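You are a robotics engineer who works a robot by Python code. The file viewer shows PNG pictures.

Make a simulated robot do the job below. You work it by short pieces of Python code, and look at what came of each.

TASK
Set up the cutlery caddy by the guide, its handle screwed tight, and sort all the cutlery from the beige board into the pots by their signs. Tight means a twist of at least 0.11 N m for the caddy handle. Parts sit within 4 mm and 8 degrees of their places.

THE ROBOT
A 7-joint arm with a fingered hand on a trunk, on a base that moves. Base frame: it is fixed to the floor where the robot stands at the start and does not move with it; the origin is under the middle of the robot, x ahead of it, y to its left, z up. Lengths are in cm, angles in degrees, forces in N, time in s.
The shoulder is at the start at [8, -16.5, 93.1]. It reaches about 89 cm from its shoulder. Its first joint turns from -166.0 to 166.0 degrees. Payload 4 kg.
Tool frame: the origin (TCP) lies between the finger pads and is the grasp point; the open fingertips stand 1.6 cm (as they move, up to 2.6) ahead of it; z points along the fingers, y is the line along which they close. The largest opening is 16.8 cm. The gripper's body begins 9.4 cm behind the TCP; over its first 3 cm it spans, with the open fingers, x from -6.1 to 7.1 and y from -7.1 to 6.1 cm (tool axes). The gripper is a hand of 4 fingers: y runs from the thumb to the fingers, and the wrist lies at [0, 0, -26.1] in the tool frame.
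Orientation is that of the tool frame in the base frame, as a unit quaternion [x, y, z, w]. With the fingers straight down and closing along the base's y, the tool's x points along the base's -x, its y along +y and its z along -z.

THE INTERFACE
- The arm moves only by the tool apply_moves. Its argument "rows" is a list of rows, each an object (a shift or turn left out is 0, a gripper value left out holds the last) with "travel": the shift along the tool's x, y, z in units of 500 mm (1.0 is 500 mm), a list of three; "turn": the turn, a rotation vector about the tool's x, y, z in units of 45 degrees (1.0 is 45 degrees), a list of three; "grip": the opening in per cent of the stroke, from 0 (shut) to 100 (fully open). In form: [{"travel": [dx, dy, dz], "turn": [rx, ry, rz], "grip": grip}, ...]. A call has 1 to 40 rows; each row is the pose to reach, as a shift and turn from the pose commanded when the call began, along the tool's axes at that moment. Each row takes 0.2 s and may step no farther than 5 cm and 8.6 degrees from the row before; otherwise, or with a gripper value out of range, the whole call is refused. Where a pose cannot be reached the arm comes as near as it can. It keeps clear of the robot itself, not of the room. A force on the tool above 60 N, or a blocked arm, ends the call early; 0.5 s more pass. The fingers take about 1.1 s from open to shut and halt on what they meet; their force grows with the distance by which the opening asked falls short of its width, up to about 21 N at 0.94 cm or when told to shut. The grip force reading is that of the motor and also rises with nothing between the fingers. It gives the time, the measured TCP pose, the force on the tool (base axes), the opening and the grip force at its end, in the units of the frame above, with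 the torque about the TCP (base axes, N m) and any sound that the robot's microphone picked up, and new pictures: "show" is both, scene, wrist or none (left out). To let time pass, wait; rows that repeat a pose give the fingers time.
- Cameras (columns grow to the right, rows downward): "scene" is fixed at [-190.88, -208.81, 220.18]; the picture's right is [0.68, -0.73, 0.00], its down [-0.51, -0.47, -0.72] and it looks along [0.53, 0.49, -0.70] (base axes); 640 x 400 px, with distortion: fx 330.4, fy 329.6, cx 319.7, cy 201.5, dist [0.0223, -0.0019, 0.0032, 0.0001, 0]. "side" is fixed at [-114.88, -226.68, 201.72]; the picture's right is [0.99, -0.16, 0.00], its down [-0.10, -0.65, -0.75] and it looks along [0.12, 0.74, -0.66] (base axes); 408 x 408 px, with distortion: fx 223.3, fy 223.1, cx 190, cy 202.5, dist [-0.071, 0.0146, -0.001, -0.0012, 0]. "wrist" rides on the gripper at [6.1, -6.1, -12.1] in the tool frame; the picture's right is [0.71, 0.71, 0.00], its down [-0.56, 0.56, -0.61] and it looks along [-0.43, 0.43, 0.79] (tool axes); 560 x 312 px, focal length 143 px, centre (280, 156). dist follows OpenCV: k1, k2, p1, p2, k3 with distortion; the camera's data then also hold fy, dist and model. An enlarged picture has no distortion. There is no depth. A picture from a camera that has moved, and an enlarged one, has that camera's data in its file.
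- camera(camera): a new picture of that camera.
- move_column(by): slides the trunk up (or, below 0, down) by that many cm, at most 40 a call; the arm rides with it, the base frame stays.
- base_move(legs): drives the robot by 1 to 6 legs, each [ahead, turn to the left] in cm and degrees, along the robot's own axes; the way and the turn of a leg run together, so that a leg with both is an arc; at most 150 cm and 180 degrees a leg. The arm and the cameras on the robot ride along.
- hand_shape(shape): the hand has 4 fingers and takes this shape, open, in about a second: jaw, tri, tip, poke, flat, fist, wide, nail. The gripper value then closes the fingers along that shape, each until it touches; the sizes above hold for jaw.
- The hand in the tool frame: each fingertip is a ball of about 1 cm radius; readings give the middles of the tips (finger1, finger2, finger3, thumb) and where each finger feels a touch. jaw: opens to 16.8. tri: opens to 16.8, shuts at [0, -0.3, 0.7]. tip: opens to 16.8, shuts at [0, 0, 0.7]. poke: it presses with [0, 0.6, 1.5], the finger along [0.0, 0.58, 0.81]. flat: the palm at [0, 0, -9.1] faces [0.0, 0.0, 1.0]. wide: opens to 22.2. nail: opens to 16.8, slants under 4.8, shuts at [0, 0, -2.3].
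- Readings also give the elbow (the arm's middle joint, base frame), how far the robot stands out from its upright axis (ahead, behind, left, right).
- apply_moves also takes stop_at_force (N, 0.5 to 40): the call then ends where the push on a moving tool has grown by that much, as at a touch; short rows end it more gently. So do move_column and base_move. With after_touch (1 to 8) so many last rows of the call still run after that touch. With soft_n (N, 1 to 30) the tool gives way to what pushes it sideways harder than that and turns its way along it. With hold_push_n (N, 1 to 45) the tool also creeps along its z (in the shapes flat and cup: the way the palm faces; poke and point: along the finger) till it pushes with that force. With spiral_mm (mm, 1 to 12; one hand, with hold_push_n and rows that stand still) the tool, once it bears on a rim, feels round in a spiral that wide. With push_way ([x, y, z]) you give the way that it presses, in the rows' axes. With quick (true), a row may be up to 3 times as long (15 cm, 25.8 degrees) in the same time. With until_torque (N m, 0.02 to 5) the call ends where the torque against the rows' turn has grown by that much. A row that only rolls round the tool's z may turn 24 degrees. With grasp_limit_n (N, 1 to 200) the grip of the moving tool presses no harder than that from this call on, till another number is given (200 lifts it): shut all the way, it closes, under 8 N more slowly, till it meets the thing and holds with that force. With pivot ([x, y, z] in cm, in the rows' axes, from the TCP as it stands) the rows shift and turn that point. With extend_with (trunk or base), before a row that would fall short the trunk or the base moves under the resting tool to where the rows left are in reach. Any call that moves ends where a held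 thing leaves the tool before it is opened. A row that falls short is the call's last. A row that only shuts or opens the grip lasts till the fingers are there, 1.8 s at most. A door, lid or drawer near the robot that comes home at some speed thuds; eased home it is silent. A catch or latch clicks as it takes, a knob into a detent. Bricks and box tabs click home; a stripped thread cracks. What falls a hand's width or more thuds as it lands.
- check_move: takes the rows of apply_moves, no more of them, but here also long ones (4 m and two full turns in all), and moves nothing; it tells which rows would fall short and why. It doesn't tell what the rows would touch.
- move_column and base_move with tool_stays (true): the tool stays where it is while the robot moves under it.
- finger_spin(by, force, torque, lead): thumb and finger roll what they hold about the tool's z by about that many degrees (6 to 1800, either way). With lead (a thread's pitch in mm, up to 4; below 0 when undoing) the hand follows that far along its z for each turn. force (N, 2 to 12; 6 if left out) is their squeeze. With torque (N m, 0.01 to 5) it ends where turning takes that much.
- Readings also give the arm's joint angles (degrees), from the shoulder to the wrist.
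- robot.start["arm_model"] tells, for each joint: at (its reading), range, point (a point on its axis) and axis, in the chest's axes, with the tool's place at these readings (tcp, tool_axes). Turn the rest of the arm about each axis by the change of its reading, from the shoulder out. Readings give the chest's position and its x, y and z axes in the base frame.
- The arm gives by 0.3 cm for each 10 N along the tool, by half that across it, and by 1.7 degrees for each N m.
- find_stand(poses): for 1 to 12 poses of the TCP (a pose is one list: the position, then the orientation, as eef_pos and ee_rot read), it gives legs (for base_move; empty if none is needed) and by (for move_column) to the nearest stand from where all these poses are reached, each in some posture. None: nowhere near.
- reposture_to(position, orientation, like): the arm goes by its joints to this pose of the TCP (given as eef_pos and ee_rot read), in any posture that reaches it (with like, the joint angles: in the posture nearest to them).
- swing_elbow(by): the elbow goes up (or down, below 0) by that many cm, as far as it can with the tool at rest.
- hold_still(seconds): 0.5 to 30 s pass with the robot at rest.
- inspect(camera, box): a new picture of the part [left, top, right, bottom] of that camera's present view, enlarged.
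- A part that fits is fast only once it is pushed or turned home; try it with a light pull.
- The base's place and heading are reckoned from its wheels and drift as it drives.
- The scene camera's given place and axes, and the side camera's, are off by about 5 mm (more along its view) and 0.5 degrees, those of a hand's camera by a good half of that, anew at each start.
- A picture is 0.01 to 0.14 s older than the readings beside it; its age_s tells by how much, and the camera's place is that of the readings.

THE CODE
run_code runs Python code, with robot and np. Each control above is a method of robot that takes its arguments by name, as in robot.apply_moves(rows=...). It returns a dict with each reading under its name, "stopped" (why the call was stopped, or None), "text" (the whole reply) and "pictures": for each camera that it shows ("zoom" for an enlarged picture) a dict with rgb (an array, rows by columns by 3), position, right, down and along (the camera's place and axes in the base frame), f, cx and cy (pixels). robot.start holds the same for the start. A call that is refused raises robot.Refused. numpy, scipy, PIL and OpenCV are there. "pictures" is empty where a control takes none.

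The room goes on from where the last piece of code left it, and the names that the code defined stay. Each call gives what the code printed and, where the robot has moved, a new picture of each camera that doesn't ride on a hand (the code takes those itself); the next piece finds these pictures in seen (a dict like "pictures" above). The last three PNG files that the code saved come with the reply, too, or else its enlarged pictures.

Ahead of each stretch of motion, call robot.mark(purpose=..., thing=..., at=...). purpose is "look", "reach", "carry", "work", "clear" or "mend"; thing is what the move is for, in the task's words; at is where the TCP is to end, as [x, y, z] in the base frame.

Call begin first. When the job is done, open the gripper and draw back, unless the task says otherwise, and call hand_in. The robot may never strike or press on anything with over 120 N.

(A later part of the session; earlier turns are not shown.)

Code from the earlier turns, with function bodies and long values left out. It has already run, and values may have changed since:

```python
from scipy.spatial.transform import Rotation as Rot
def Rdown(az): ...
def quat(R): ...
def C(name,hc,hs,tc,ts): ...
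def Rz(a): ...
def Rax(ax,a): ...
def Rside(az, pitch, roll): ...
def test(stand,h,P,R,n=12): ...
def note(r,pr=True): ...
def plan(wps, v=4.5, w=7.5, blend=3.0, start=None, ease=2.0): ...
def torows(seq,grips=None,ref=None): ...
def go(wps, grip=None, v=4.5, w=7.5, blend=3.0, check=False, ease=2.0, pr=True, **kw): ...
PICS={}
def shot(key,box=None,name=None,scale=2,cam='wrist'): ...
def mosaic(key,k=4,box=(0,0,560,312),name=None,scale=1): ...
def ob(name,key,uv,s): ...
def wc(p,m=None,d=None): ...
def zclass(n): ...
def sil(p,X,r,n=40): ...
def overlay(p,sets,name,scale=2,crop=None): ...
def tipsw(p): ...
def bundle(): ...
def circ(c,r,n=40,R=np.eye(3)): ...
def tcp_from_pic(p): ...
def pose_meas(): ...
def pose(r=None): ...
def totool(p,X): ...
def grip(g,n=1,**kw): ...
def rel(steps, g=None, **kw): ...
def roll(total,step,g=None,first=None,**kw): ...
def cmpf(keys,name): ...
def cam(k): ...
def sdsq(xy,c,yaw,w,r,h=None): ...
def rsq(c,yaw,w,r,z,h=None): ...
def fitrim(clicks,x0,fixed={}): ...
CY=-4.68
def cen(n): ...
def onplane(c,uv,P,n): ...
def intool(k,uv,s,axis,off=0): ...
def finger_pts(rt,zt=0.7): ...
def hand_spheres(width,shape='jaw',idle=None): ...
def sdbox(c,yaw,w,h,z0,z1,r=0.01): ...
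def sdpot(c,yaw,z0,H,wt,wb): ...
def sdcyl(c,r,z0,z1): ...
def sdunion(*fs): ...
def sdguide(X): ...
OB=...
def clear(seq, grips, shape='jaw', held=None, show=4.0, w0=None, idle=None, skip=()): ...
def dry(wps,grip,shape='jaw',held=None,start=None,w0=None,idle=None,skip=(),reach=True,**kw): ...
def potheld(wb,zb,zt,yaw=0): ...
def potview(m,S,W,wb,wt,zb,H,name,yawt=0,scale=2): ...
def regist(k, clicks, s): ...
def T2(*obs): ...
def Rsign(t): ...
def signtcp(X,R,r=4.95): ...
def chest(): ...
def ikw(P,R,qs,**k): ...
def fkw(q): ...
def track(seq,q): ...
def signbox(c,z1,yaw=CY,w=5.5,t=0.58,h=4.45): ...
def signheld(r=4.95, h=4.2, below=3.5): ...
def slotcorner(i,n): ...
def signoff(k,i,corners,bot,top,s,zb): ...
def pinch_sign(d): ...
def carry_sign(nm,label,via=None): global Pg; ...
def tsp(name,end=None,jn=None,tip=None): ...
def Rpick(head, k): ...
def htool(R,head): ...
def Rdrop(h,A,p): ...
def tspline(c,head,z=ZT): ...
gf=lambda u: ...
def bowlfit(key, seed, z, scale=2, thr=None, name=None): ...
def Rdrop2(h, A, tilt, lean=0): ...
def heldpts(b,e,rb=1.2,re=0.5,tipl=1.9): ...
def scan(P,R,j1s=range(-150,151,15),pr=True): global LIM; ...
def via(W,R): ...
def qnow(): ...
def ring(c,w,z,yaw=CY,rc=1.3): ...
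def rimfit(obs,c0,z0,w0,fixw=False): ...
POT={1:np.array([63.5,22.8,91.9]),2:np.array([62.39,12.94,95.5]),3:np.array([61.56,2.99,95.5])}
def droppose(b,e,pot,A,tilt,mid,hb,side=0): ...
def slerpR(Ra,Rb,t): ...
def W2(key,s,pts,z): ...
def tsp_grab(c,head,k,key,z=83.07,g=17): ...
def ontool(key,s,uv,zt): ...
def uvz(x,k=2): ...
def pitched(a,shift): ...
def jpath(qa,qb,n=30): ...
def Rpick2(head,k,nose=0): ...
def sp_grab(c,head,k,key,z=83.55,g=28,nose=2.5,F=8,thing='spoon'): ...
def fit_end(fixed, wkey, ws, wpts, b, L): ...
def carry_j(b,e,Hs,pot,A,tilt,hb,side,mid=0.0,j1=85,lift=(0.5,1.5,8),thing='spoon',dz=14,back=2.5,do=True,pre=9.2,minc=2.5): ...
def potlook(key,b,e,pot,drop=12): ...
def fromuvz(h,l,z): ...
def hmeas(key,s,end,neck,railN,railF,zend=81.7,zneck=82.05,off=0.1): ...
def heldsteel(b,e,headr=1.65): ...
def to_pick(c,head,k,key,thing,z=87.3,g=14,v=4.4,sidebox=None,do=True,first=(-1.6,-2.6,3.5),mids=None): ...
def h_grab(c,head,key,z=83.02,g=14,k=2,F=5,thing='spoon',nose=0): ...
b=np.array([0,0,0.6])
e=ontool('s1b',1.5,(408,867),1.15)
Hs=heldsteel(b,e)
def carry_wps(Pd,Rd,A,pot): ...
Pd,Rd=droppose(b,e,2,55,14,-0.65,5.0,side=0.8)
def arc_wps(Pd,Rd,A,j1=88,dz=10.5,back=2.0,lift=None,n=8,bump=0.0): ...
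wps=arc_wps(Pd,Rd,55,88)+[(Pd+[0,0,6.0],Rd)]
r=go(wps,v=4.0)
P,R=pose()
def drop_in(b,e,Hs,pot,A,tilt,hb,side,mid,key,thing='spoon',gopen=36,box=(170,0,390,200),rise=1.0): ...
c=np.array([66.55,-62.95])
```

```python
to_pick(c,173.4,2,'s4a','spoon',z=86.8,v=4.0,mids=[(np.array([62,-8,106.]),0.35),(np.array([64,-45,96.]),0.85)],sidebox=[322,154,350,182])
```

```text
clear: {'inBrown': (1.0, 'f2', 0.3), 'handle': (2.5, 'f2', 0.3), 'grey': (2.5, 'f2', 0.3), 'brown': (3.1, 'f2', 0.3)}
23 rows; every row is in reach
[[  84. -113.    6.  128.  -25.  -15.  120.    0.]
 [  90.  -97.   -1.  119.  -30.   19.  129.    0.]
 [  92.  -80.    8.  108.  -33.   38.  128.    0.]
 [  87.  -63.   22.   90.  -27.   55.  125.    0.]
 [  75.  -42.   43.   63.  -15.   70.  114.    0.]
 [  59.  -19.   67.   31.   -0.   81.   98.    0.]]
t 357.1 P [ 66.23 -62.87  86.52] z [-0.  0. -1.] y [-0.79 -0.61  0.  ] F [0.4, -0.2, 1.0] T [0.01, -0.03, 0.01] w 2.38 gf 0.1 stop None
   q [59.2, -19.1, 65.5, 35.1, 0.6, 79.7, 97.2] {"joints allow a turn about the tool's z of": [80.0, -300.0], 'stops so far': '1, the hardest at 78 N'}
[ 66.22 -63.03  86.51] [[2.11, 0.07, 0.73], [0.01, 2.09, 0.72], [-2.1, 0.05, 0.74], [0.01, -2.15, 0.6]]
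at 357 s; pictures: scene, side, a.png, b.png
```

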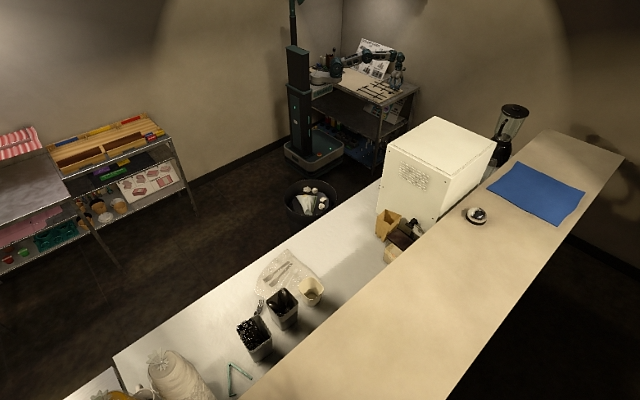

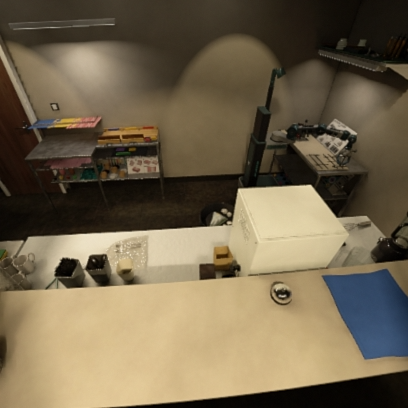

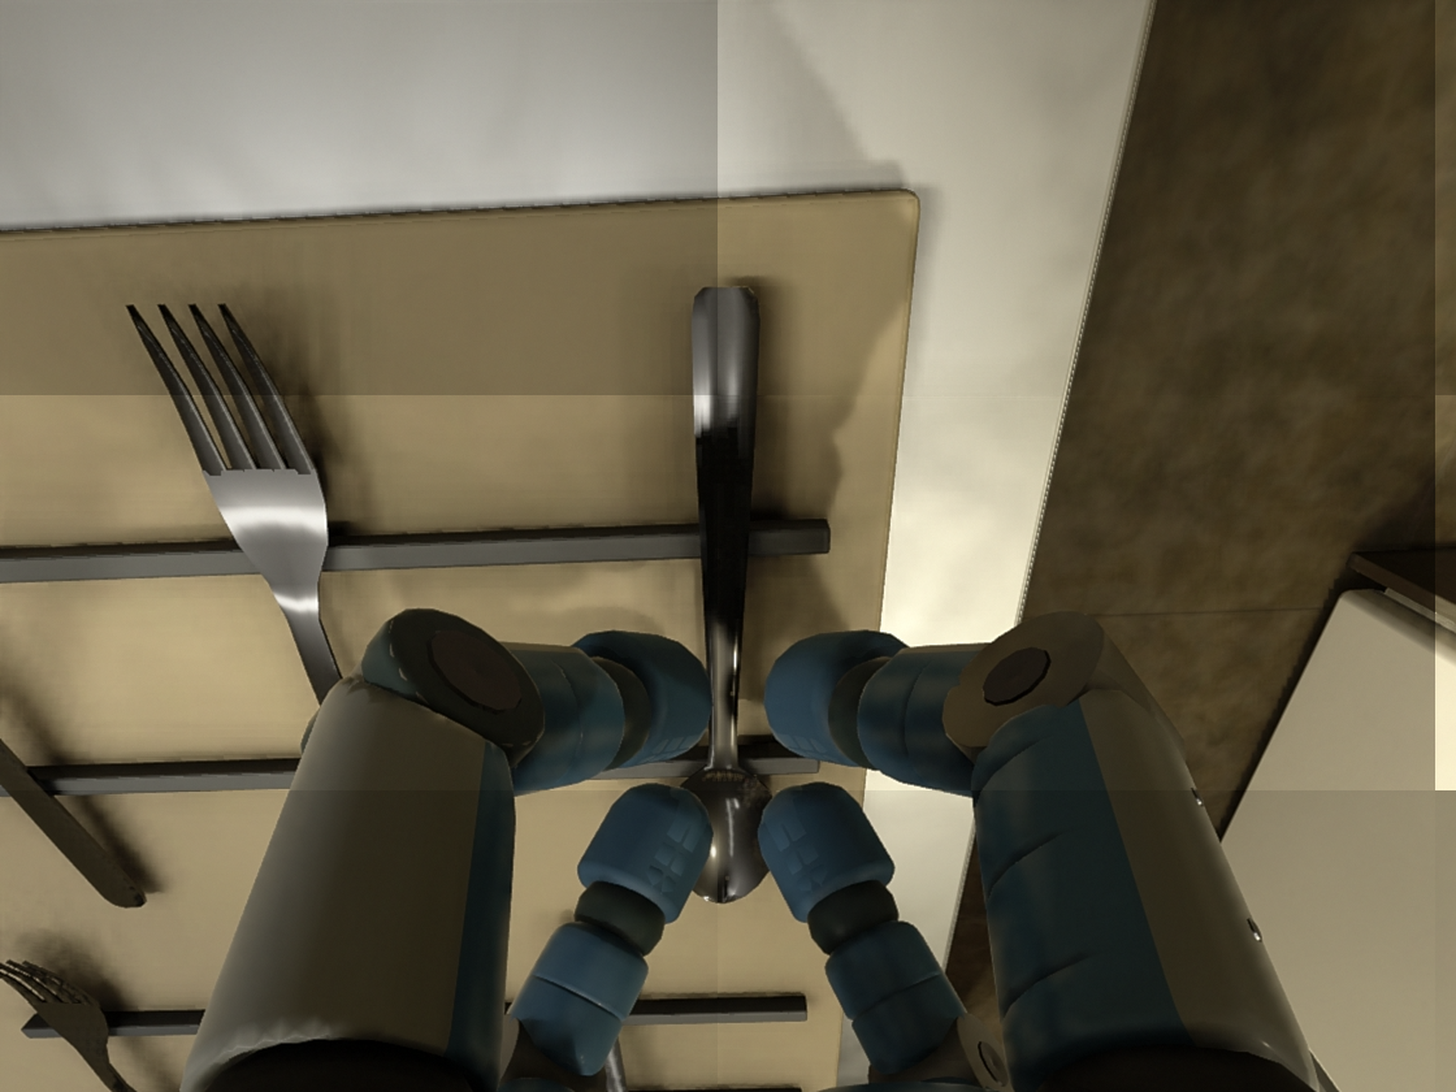

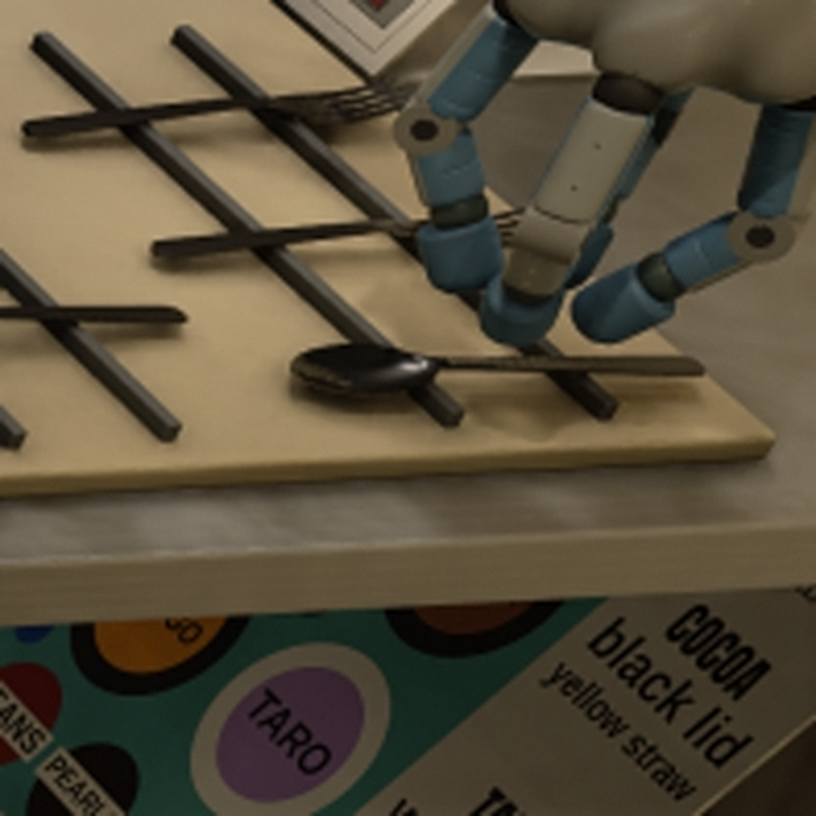

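```python
c,head,sg=hmeas('s4a',1.3,(726,287),(723,767),(724,548),(723,769),off=0); print(c)
r=h_grab(c,head,'s4b',k=2)
p=shot('sd51',[326,158,344,176],'b.png',scale=2,cam='side')
```

```text
end [ 74.28 -63.82  81.7 ] neck s 10.39 rails 4.79 10.79 grasp s 7.79 head 172.9
[ 66.55 -62.85]
t 358.6 P [ 66.54 -62.75  83.1 ] z [ 0.01  0.   -1.  ] y [-0.79 -0.62 -0.01] F [-0.3, -0.3, 0.9] T [0.0, 0.0, 0.03] w 2.38 gf 0.0 stop None
   q [62.0, -22.7, 68.7, 36.1, -1.1, 74.9, 99.7] {"joints allow a turn about the tool's z of": [80.0, -300.0], 'stops so far': '1, the hardest at 78 N'}
[ 66.53 -62.73  83.08] [ 66.55 -62.85  83.02] [[2.11, 0.07, 0.73], [0.01, 2.09, 0.72], [-2.1, 0.05, 0.74], [0.01, -2.15, 0.6]] None
t 359.7 P [ 66.64 -62.77  83.11] z [ 0.01 -0.   -1.  ] y [-0.79 -0.62 -0.01] F [-0.3, 0.3, -0.6] T [-0.03, 0.01, -0.01] w 1.87 gf 4.7 stop None
   q [61.4, -22.0, 69.1, 35.4, -1.1, 75.2, 99.6] {'mean force': [-0.22, -0.16, 0.51], 'touch': [[1.05, -0.49, 0.71], [-0.43, 1.01, 0.61], [-1.1, 0.5, 0.63], [0.57, -1.21, 0.7]], "joints allow a turn about the tool's z of": [80.0, -300.0], 'stops so far': '1, the hardest at 78 N'}
[ 66.67 -62.79  83.08] [[1.61, 0.0, 0.58], [0.0, 1.57, 0.53], [-1.7, 0.04, 0.54], [0.06, -1.76, 0.55]] [[1.05, -0.49, 0.71], [-0.43, 1.01, 0.61], [-1.1, 0.5, 0.63], [0.57, -1.21, 0.7]]
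at 360 s; pictures: scene, side, a.png, b.png
```

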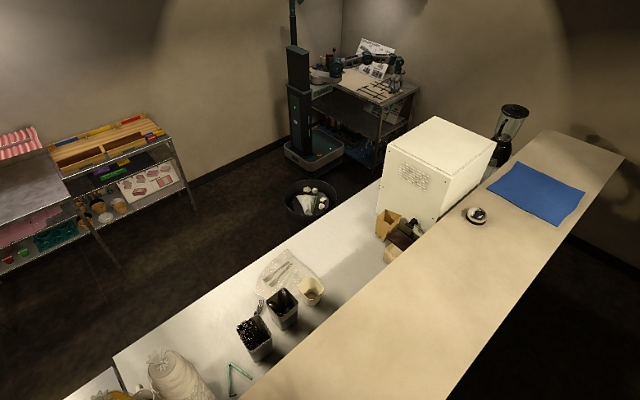

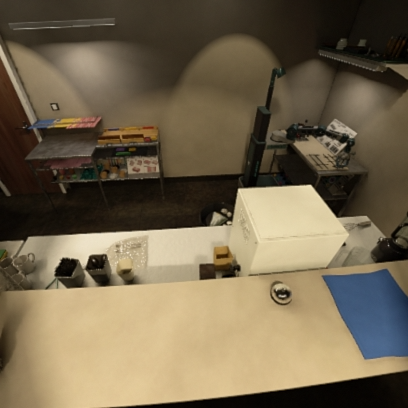

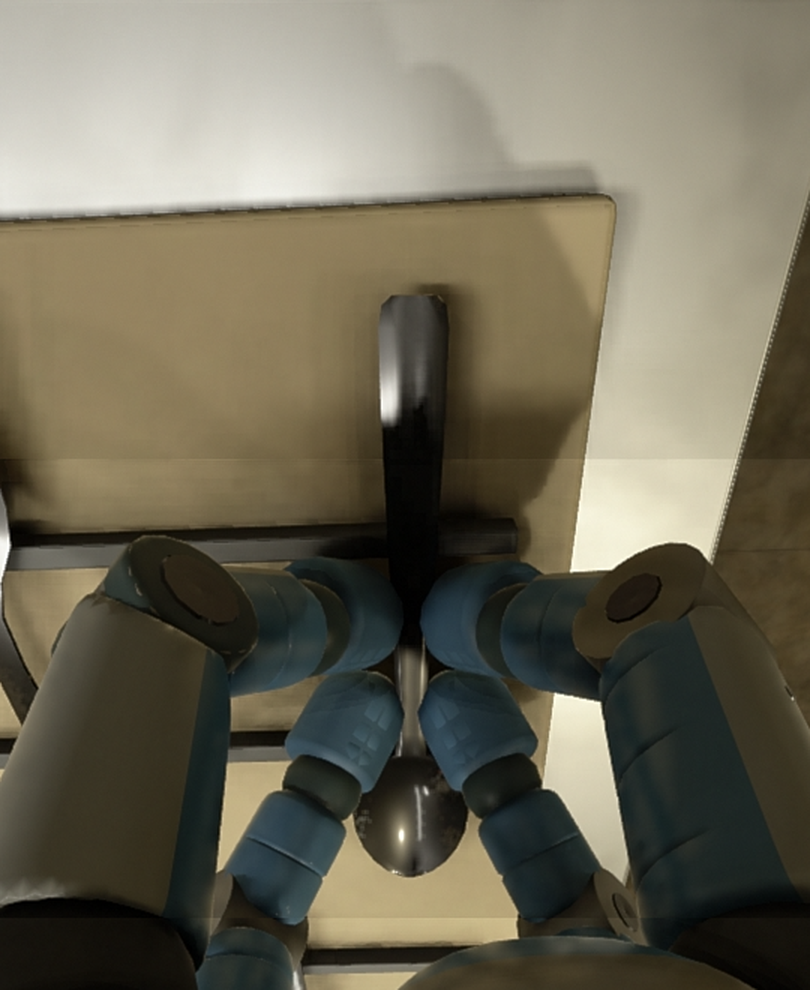

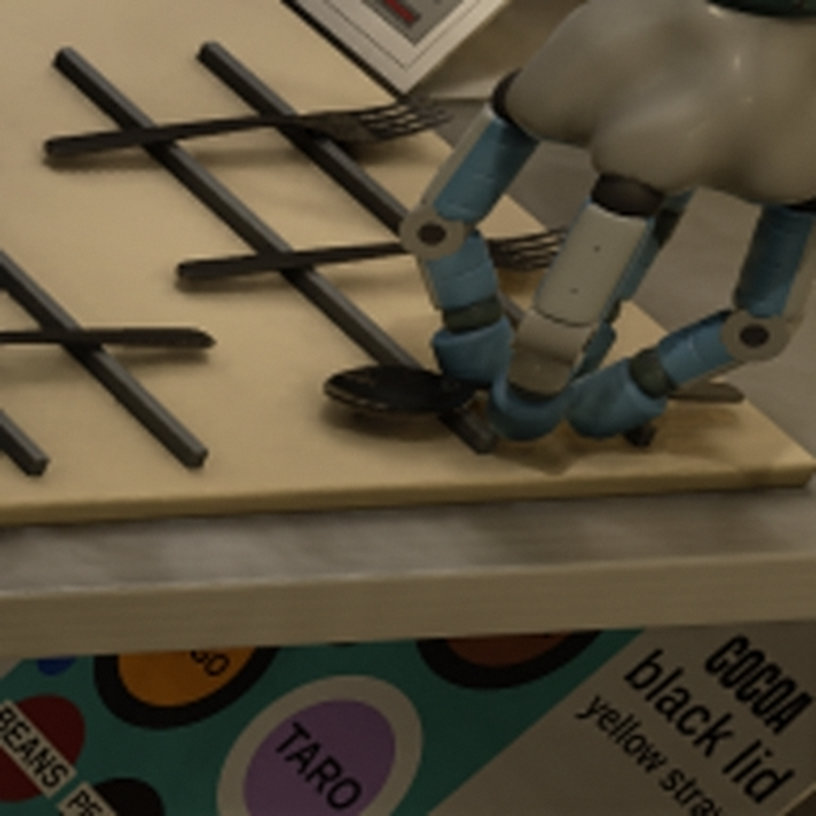

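```python
def carry_arc(b,e,Hs,pot,A,tilt,hb,side,mid,thing,lift=(0,1,7),j1=88,pre=6.0,dz=10.5,v=4.2,bump=0.0,minc=2.6,do=True):
    Pd,Rd=droppose(b,e,pot,A,tilt,mid,hb,side=side)
    P,R=pose(); w=arc_wps(Pd,Rd,A,j1,dz=dz,lift=np.array(lift,float),bump=bump)
    wps=[(P+[0,0,2.5],R)]+w+[(Pd+[0,0,pre],Rd)]
    seq=plan(wps,v=v,ease=3); best=clear(seq,[10]*len(seq),held=Hs,skip=('board',),show=6)
    Tq=track(seq+plan([(Pd,Rd)],start=seq[-1][:2]),qnow()); print(len(seq),np.round(Tq[::-5][::-1]))
    txt=robot.check_move(rows=torows(seq[-40:]))['text'].split('\nfingertips')[0]; print(txt)
    own={2:('inBrown','brown'),3:('inGrey','grey')}[pot]
    if not do or Tq[:,7].max()>0.1 or 'every row' not in txt or min([v_[0] for k,v_ in best.items() if k not in own])<minc or min(best[k][0] for k in own if k in best)<0.5: print('not moved'); return
    robot.mark(purpose='carry',thing=thing,at=Pd.tolist())
    r=go(wps,v=v,ease=3); print(r['fingertips'],r.get('touch'),pose()[0],Pd); return r
b=np.array([0,0,0.6]); e=ontool('s4b',1.5,(414,295),1.25); print(uvz(e)); Hs=heldsteel(b,e)
r=carry_arc(b,e,Hs,2,55,14,5.0,0.5,-0.45,'spoon',lift=(-2.5,3.5,8))
if r: potlook('s4e',b,e,2)
```

```text
[ 7.6  -0.07  1.25]
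clear: {'inBrown': (1.6, 'held', 11.0), 'brown': (3.6, 'held', 11.0), 'handle': (3.9, 'th', 11.0), 'grey': (4.9, 'held', 8.7), 'guide': (5.4, 'held', 5.8)}
38 [[  61.  -22.   68.   35.   -1.   76.   99.    0.]
 [  74.  -45.   49.   55.   -2.   70.   91.    0.]
 [  79.  -59.   45.   61.   -6.   59.   69.    0.]
 [  84.  -74.   40.   67.  -10.   47.   46.    0.]
 [  89.  -89.   36.   74.  -14.   35.   21.    0.]
 [  96. -104.   30.   83.  -18.   21.   -4.    0.]
 [ 102. -119.   24.   93.  -24.    6.  -32.    0.]
 [ 105. -132.   19.  105.  -31.  -10.  -62.    0.]
 [ 104. -132.   32.  106.  -32.  -23.  -69.    0.]]
would fall short: row 28, 29, 30, 31, 32, 33, 34, 35, 36, 37, 38 (row 28: joint 5, 6 at its end (1 is at the shoulder); short by 1.0 cm and 122.0 degrees; another posture of the arm reaches the last pose; with extend_with the robot looks for a place from which the rows are in reach)
not moved
at 360 s; pictures: scene, side
```

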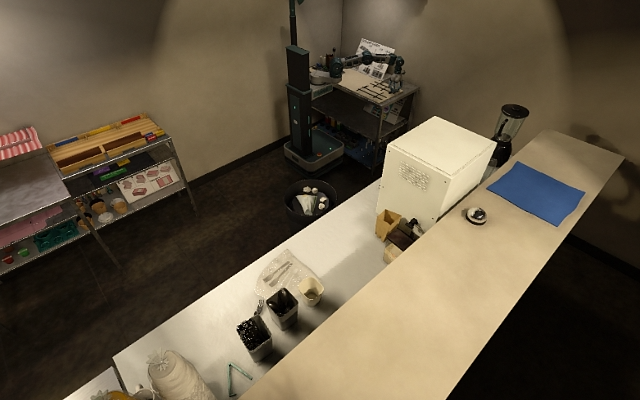

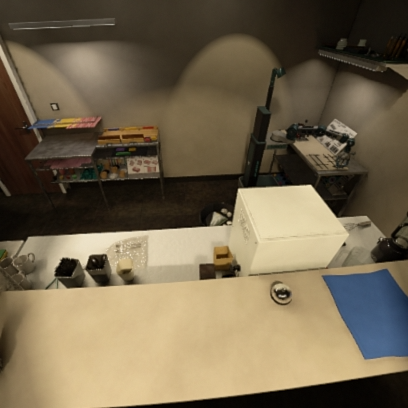

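```python
def torows(seq,grips=None,ref=None):
    P0,R0=ref or pose(); rows=[]; prev=np.zeros(3)
    for i,(P,R,*u) in enumerate(seq):
        v=np.degrees(Rot.from_matrix(R0.T@R).as_rotvec()); n=np.linalg.norm(v)
        if n>1e-6:
            alt=v/n*(n-360)
            if np.linalg.norm(alt-prev)<np.linalg.norm(v-prev): v=alt
        prev=v
        row={'travel':(R0.T@(P-P0)/50).tolist(),'turn':(v/45).tolist()}
        if grips is not None and grips[i] is not None: row['grip']=float(np.clip(grips[i],0,100))
        rows.append(row)
    return rows
for j1 in(60,75):
    carry_arc(b,e,Hs,2,55,14,5.0,0.5,-0.45,'spoon',lift=(-2.5,3.5,8),j1=j1,do=False)
Pd,Rd=droppose(b,e,2,55,14,-0.45,5.0,side=0.5); P,R=pose()
sq=plan([(P+[0,0,2.5],R)]+arc_wps(Pd,Rd,55,60,lift=np.array((-2.5,3.5,8)))+[(Pd+[0,0,6],Rd)],v=4.2,ease=3); tv=np.array([x['turn'] for x in torows(sq)])*45; print(np.round(np.linalg.norm(np.diff(tv,axis=0),axis=1),1),np.linalg.norm(tv[-1]))
```

```text
clear: {'inBrown': (1.6, 'held', 11.0), 'brown': (3.6, 'held', 11.0), 'handle': (3.9, 'th', 11.0), 'guide': (5.3, 'held', 4.0), 'grey': (5.7, 'held', 8.7)}
38 [[  61.  -22.   68.   35.   -1.   76.   99.    0.]
 [  74.  -45.   49.   55.   -1.   71.   92.    0.]
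 [  77.  -60.   44.   61.   -4.   60.   70.    0.]
 [  81.  -74.   39.   67.   -7.   49.   47.    0.]
 [  85.  -90.   34.   74.  -10.   36.   24.    0.]
 [  92. -105.   29.   82.  -14.   22.   -2.    0.]
 [  98. -120.   22.   93.  -21.    7.  -30.    0.]
 [ 102. -130.   18.  106.  -30.  -11.  -61.    0.]
 [ 101. -130.   31.  108.  -31.  -24.  -69.    0.]]
every row is in reach
not moved
clear: {'inBrown': (1.6, 'held', 11.0), 'brown': (3.6, 'held', 11.0), 'handle': (3.9, 'th', 11.0), 'guide': (5.2, 'held', 5.8), 'grey': (5.3, 'held', 8.9)}
38 [[  61.  -22.   68.   35.   -1.   76.   99.    0.]
 [  74.  -45.   49.   55.   -2.   70.   92.    0.]
 [  78.  -59.   44.   61.   -5.   59.   69.    0.]
 [  82.  -74.   40.   67.   -8.   48.   46.    0.]
 [  87.  -89.   35.   74.  -12.   35.   22.    0.]
 [  94. -105.   30.   82.  -16.   21.   -3.    0.]
 [ 100. -119.   23.   93.  -22.    6.  -31.    0.]
 [ 104. -131.   19.  105.  -30.  -11.  -62.    0.]
 [ 103. -131.   31.  107.  -31.  -23.  -69.    0.]]
every row is in reach
not moved
[ 0.   0.   4.3  7.4  7.4  7.4  7.4  7.4  7.4  7.4  7.4  7.4  7.4  7.4  7.4  7.4  7.4  7.4  7.4  7.4  7.5  7.5  7.5  7.6  7.7  7.8  7.8  8.1  8.5  8.7  8.9
  9.8 10.4 10.9  7.3  0.5  0. ] 228.92741855732442
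at 360 s; pictures: scene, side
```

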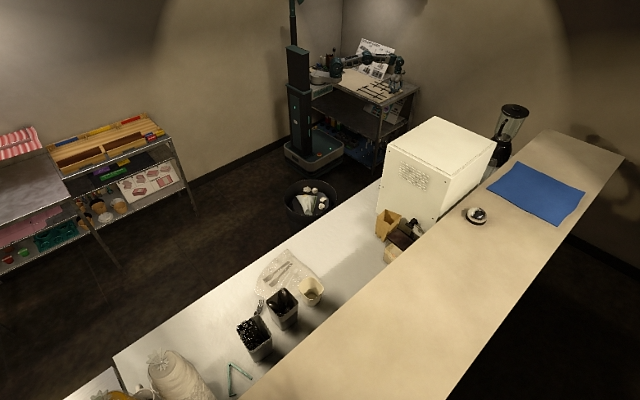

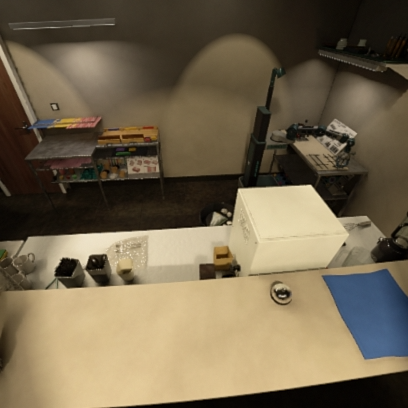

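```python
def go(wps,grip=None,v=4.5,w=7.5,blend=3.0,check=False,ease=2.0,pr=True,**kw):
    seq=plan(wps,v,w,blend,ease=ease)
    g=None if grip is None else [grip(u) if callable(grip) else grip for _,_,u in seq]
    i=0
    while i<len(seq):
        n=min(40,len(seq)-i); rows=torows(seq[i:i+n],None if g is None else g[i:i+n])
        try: r=robot.apply_moves(rows=rows,**kw)
        except robot.Refused as ex:
            print('refused:',ex)
            if n<24: raise
            n=n*3//5; r=robot.apply_moves(rows=rows[:n],**kw)
        note(r,pr); i+=n
        if r['stopped']: break
    return r
r=carry_arc(b,e,Hs,2,59,14,5.0,0.5,-0.45,'spoon',lift=(-2.5,3.5,8),j1=60)
if r: potlook('s4e',b,e,2)
```

```text
clear: {'inBrown': (1.6, 'held', 11.0), 'brown': (3.6, 'held', 11.0), 'handle': (3.8, 'th', 11.0), 'guide': (5.0, 'held', 5.9), 'grey': (5.4, 'held', 8.7)}
39 [[  63.  -25.   64.   38.   -1.   77.  100.    0.]
 [  74.  -47.   48.   55.   -3.   69.   88.    0.]
 [  78.  -60.   44.   60.   -7.   59.   66.    0.]
 [  82.  -74.   40.   66.  -11.   49.   44.    0.]
 [  87.  -89.   36.   72.  -16.   37.   20.    0.]
 [  94. -104.   31.   79.  -21.   24.   -5.    0.]
 [ 101. -118.   26.   89.  -28.    9.  -33.    0.]
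 [ 106. -130.   22.  101.  -37.   -7.  -65.    0.]
 [ 106. -130.   34.  102.  -38.  -19.  -73.    0.]]
every row is in reach
t 368.0 P [ 61.84  13.06 106.91] z [ 0.49  0.81 -0.32] y [-0.48  0.56  0.68] F [-0.4, 1.7, 0.1] T [0.0, 0.0, -0.02] w 1.75 gf 4.7 stop None
   q [92.1, -120.6, 20.7, 109.3, -33.7, -14.8, -66.2] {'touch': [[1.04, -0.52, 1.17], [-0.48, 1.16, 0.56], [-1.01, 0.43, 0.65], [0.58, -1.17, 1.34]], "joints allow a turn about the tool's z of": [230.0, -100.0], 'stops so far': '1, the hardest at 78 N'}
[[1.17, 0.0, 0.45], [0.0, 1.57, 0.53], [-1.7, 0.04, 0.54], [-0.07, -1.38, 0.38]] [[1.04, -0.52, 1.17], [-0.48, 1.16, 0.56], [-1.01, 0.43, 0.65], [0.58, -1.17, 1.34]] [ 61.91  13.   106.89] [ 61.91  13.12 100.69]
at 368 s; pictures: scene, side, a.png, b.png, c.png
```

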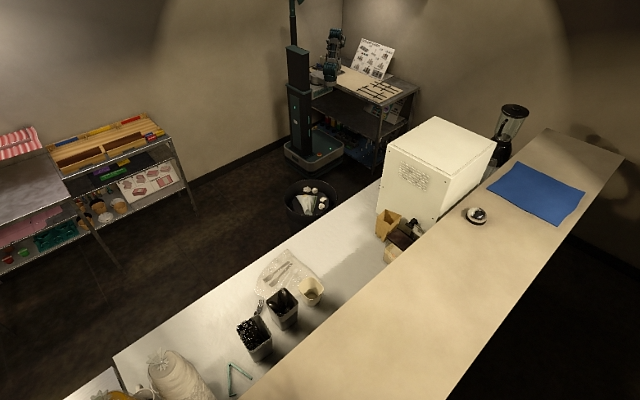

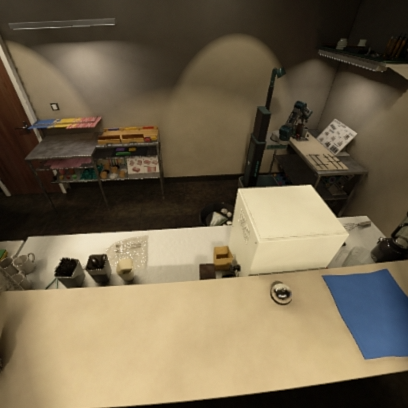

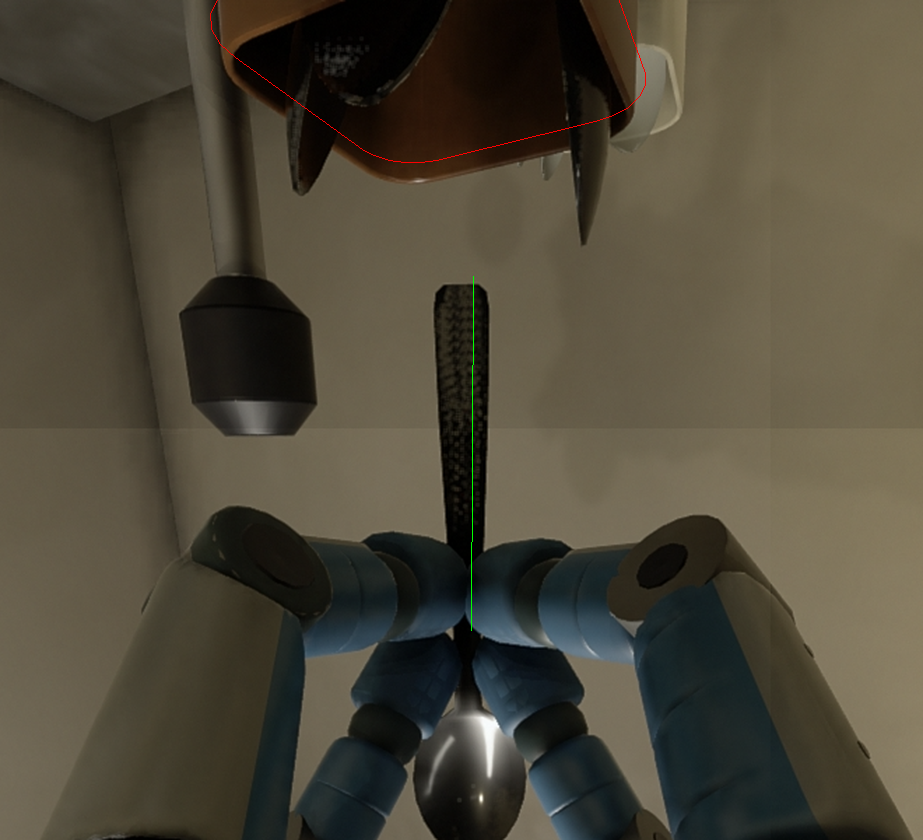

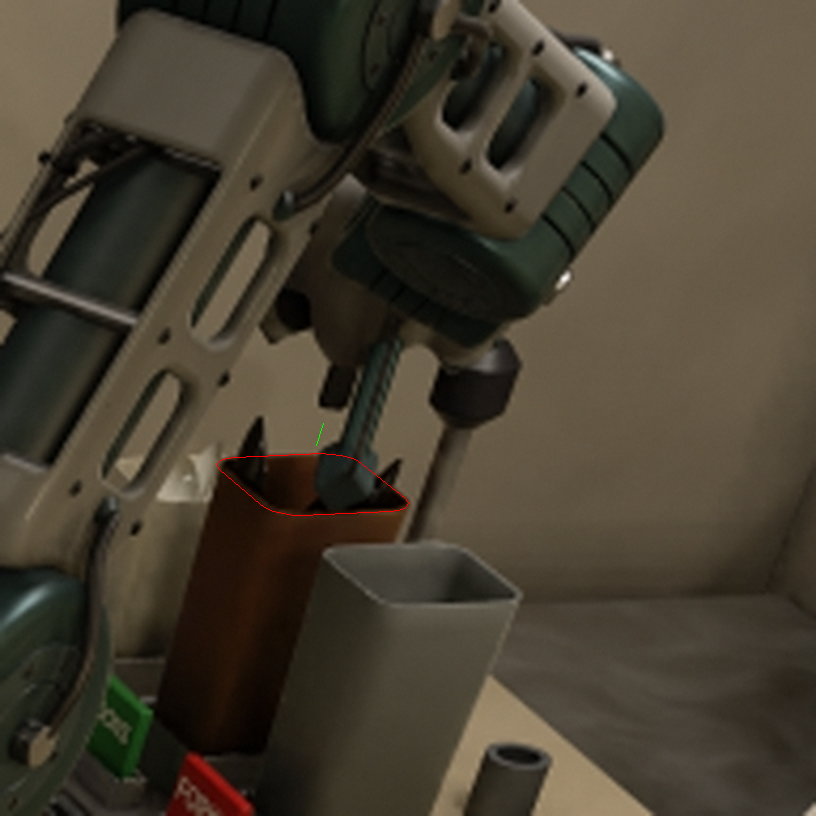

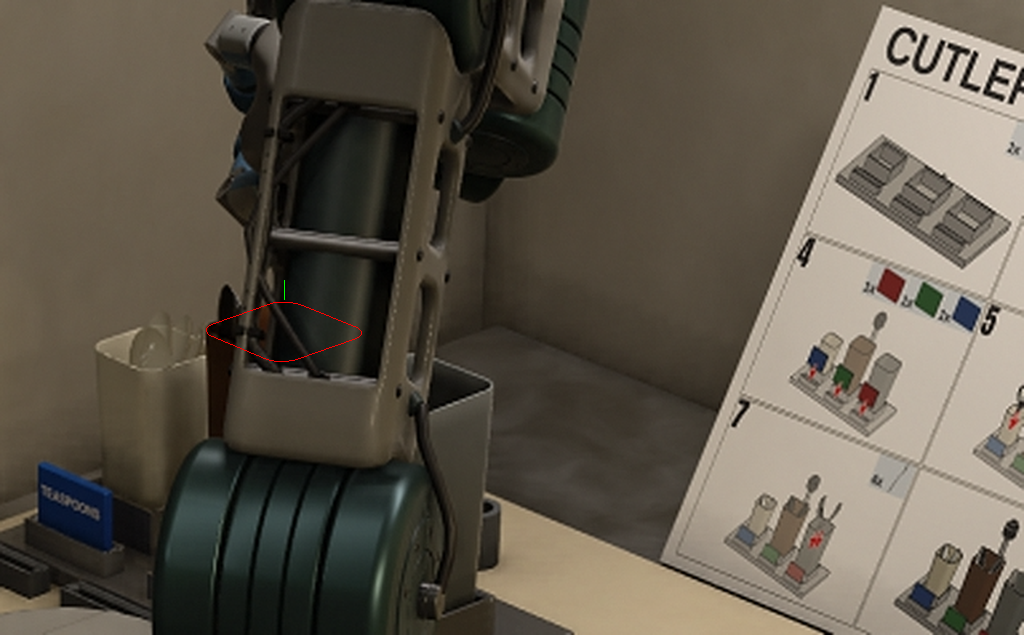

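```python
import inspect as _i
print(b,e,pose())
```

```text
[0.  0.  0.6] [ 5.32 -5.42  1.25] (array([ 61.91,  13.  , 106.89]), array([[-0.73, -0.48,  0.49],
       [ 0.18,  0.56,  0.81],
       [-0.66,  0.68, -0.32]]))
at 368 s; pictures: none, as the robot has not moved
```

```python
e2=e*np.array([1,1,0])+np.array([0,0,2.7]); e2=b+(e2-b)/np.linalg.norm(e2-b)*np.linalg.norm(e-b); print(e2)
potlook('s4g',b,e2,2)
P,R=pose(); print(Rz(CY).T@(P+R@e2-POT[2]), Rz(CY).T@(P+R@b-POT[2]))
for mid in(-0.45,-0.8):
    Pd,Rd=droppose(b,e,2,59,14,mid,5.0,side=0.5); print(mid,Pd,Rz(CY).T@(Pd+Rd@e2-POT[2]), Rz(CY).T@(Pd+Rd@b-POT[2]))
r=robot.camera(camera='wrist'); print(r.get('touch'), r.get('grip_force'))
```

```text
[ 5.15 -5.24  2.63]
[-0.46  0.16  3.58] [-0.23  0.53 11.19]
-0.45 [ 61.91  13.12 100.69] [-0.44  0.24 -2.61] [-0.24  0.65  5.  ]
-0.8 [ 61.73  12.82 100.69] [-0.6  -0.08 -2.61] [-0.39  0.33  5.  ]
None None
at 368 s; pictures: a.png, b.png, c.png
```

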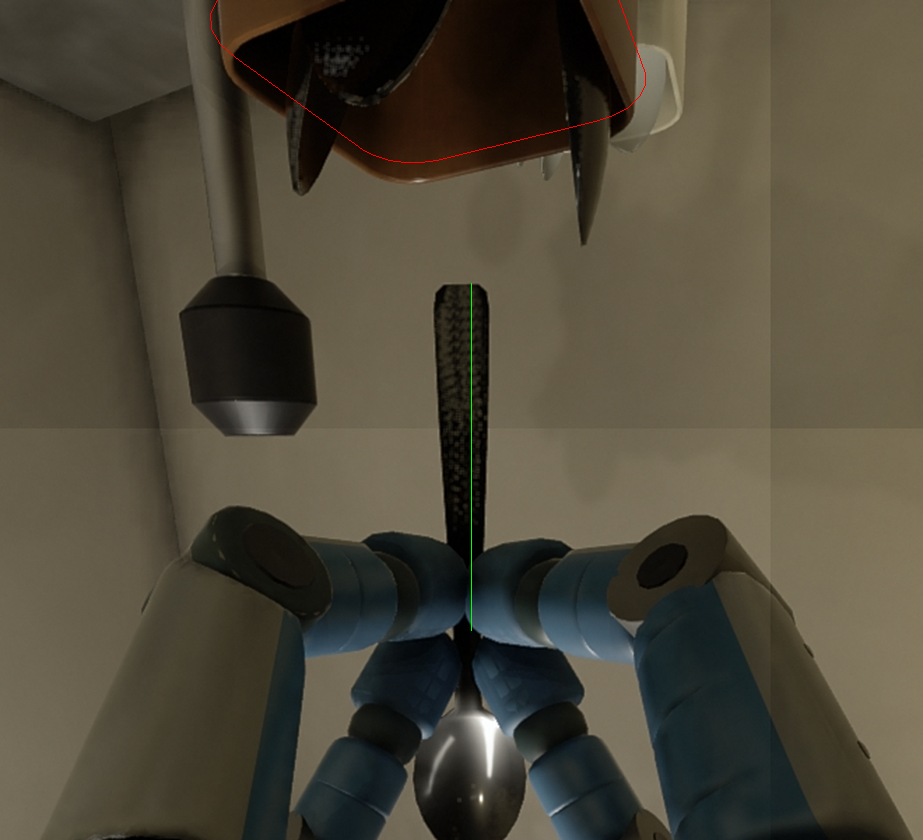

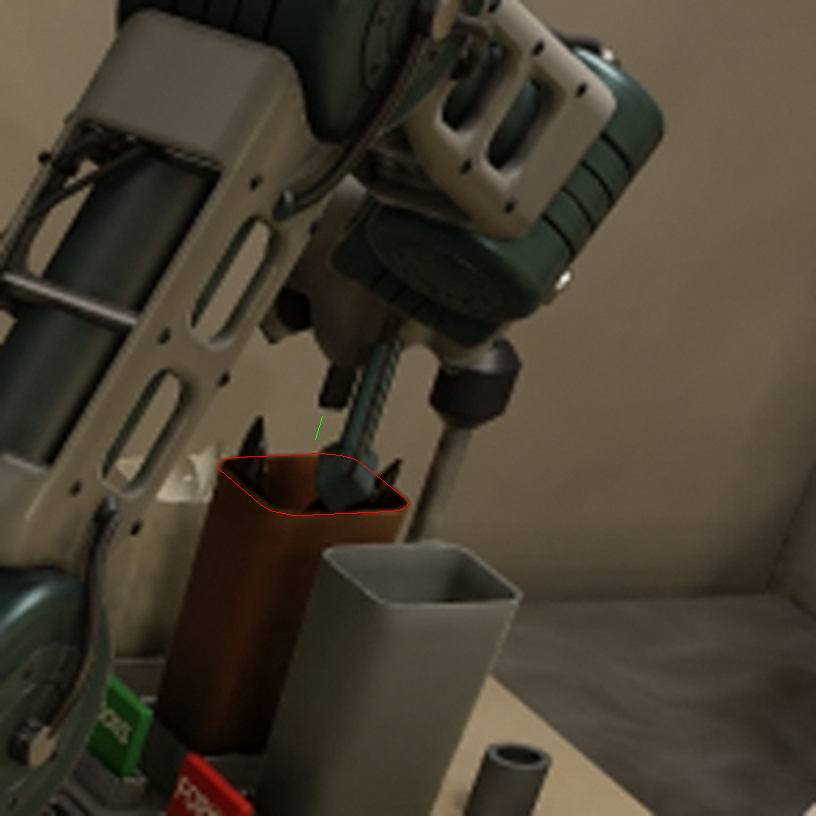

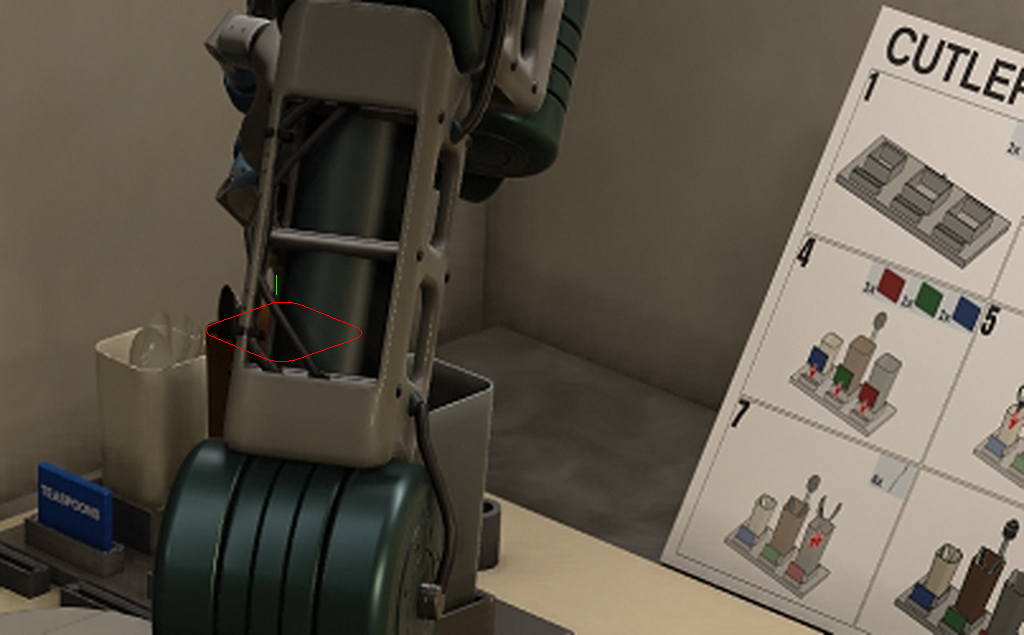

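```python
drop_in(b,e,Hs,2,59,14,5.0,0.5,-0.5,'s4f')
```

```text
clear: {'grey': (1.3, 'th', 1.0), 'handle': (1.9, 'f3', 1.0), 'brown': (2.1, 'th', 1.0)}
end [[-1.1, -1.1, 2.2], [-1.1, -1.1, 0.7], [-1.1, -1.1, -0.9], [-1.1, -1.1, -1.9], [-1.1, -1.1, -2.4]]
t 369.8 P [ 61.89  13.05 100.72] z [ 0.49  0.81 -0.32] y [-0.48  0.56  0.67] F [-0.1, -0.1, -0.1] T [0.03, -0.02, -0.02] w 1.64 gf 5.2 stop None
   q [90.9, -119.5, 28.9, 112.2, -35.8, -23.9, -73.3] {'touch': [[0.91, -0.65, 1.16], [-0.51, 1.12, 0.53], [-1.1, 0.56, 0.63], [0.63, -1.19, 1.32]], "joints allow a turn about the tool's z of": [240.0, -100.0], 'stops so far': '1, the hardest at 78 N'}
[ 62.    13.06 100.7 ] [ 61.89  13.07 100.69] [[0.91, -0.65, 1.16], [-0.51, 1.12, 0.53], [-1.1, 0.56, 0.63], [0.63, -1.19, 1.32]]
t 371.5 P [ 62.05  13.13 101.6 ] z [ 0.49  0.81 -0.32] y [-0.48  0.56  0.68] F [-0.5, -0.2, -0.9] T [0.0, 0.01, 0.01] w 6.28 gf 0.1 stop None
   q [90.6, -119.4, 27.3, 112.0, -35.1, -22.4, -72.0] {"joints allow a turn about the tool's z of": [240.0, -100.0], 'stops so far': '1, the hardest at 78 N'}
[[4.13, 0.01, 0.59], [0.0, 4.01, 0.54], [-3.88, 0.04, 0.59], [-0.05, -4.16, 0.57]] None None
at 372 s; pictures: scene, side, a.png, b.png
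```

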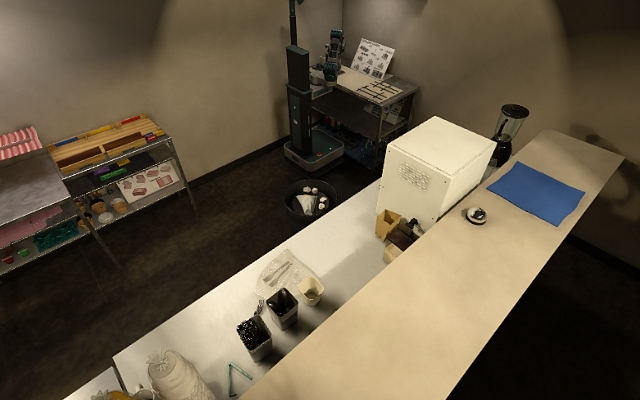

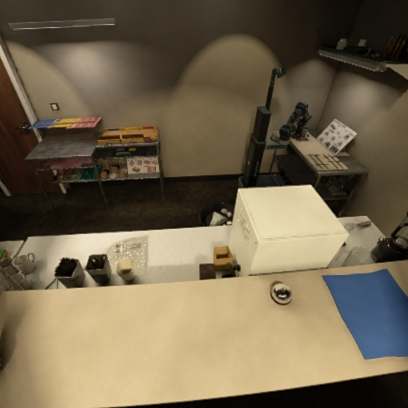

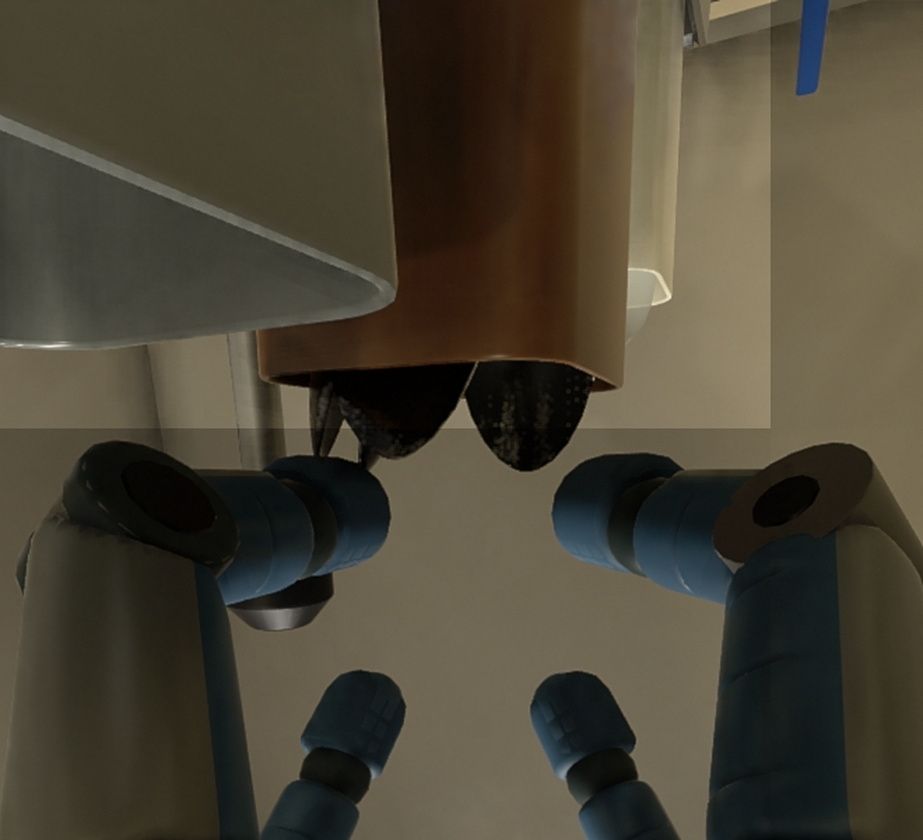

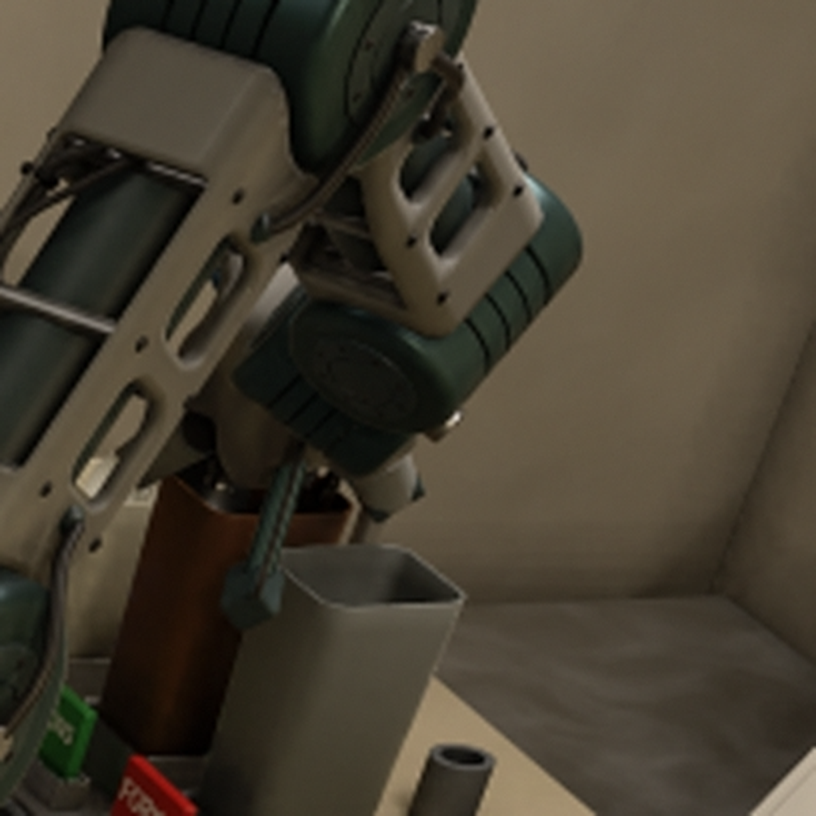

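```python
OB['inGrey']=sdpot(POT[3],CY,95.5,2.0,6.6,6.6)
shot('fk0',[304,148,344,180],'b.png',scale=1.5,cam='side'); shot('fk0c',[354,76,398,110],'c.png',scale=1.5,cam='scene')
to_pick(np.array([51.9,-37.4]),-7.8,2,'f1a','fork',do=False)
print(list(OB))
```

```text
clear: {'inGrey': (0.6, 'th', 0.3), 'inBrown': (1.1, 'th', 0.3), 'handle': (2.1, 'th', 0.3), 'grey': (2.7, 'th', 0.3), 'brown': (3.1, 'th', 0.3)}
17 rows; every row is in reach
[[  92. -120.   25.  113.  -35.  -21.  -71.    0.]
 [  99. -111.    8.  114.  -33.    9.  -56.    0.]
 [ 103. -102.    5.  110.  -28.   36.  -46.    0.]
 [ 102.  -95.   11.  107.  -12.   53.  -47.    0.]
 [ 102.  -89.   24.  106.    0.   49.  -54.    0.]]
not moved
['board', 'plate', 'sockets', 'slots', 'handle', 'holder', 'guide', 'wall', 'cream', 'brown', 'grey', 'green', 'blue', 'red', 'sholders', 'inCream', 'inBrown', 'inGrey']
at 372 s; pictures: scene, side, b.png, c.png
```

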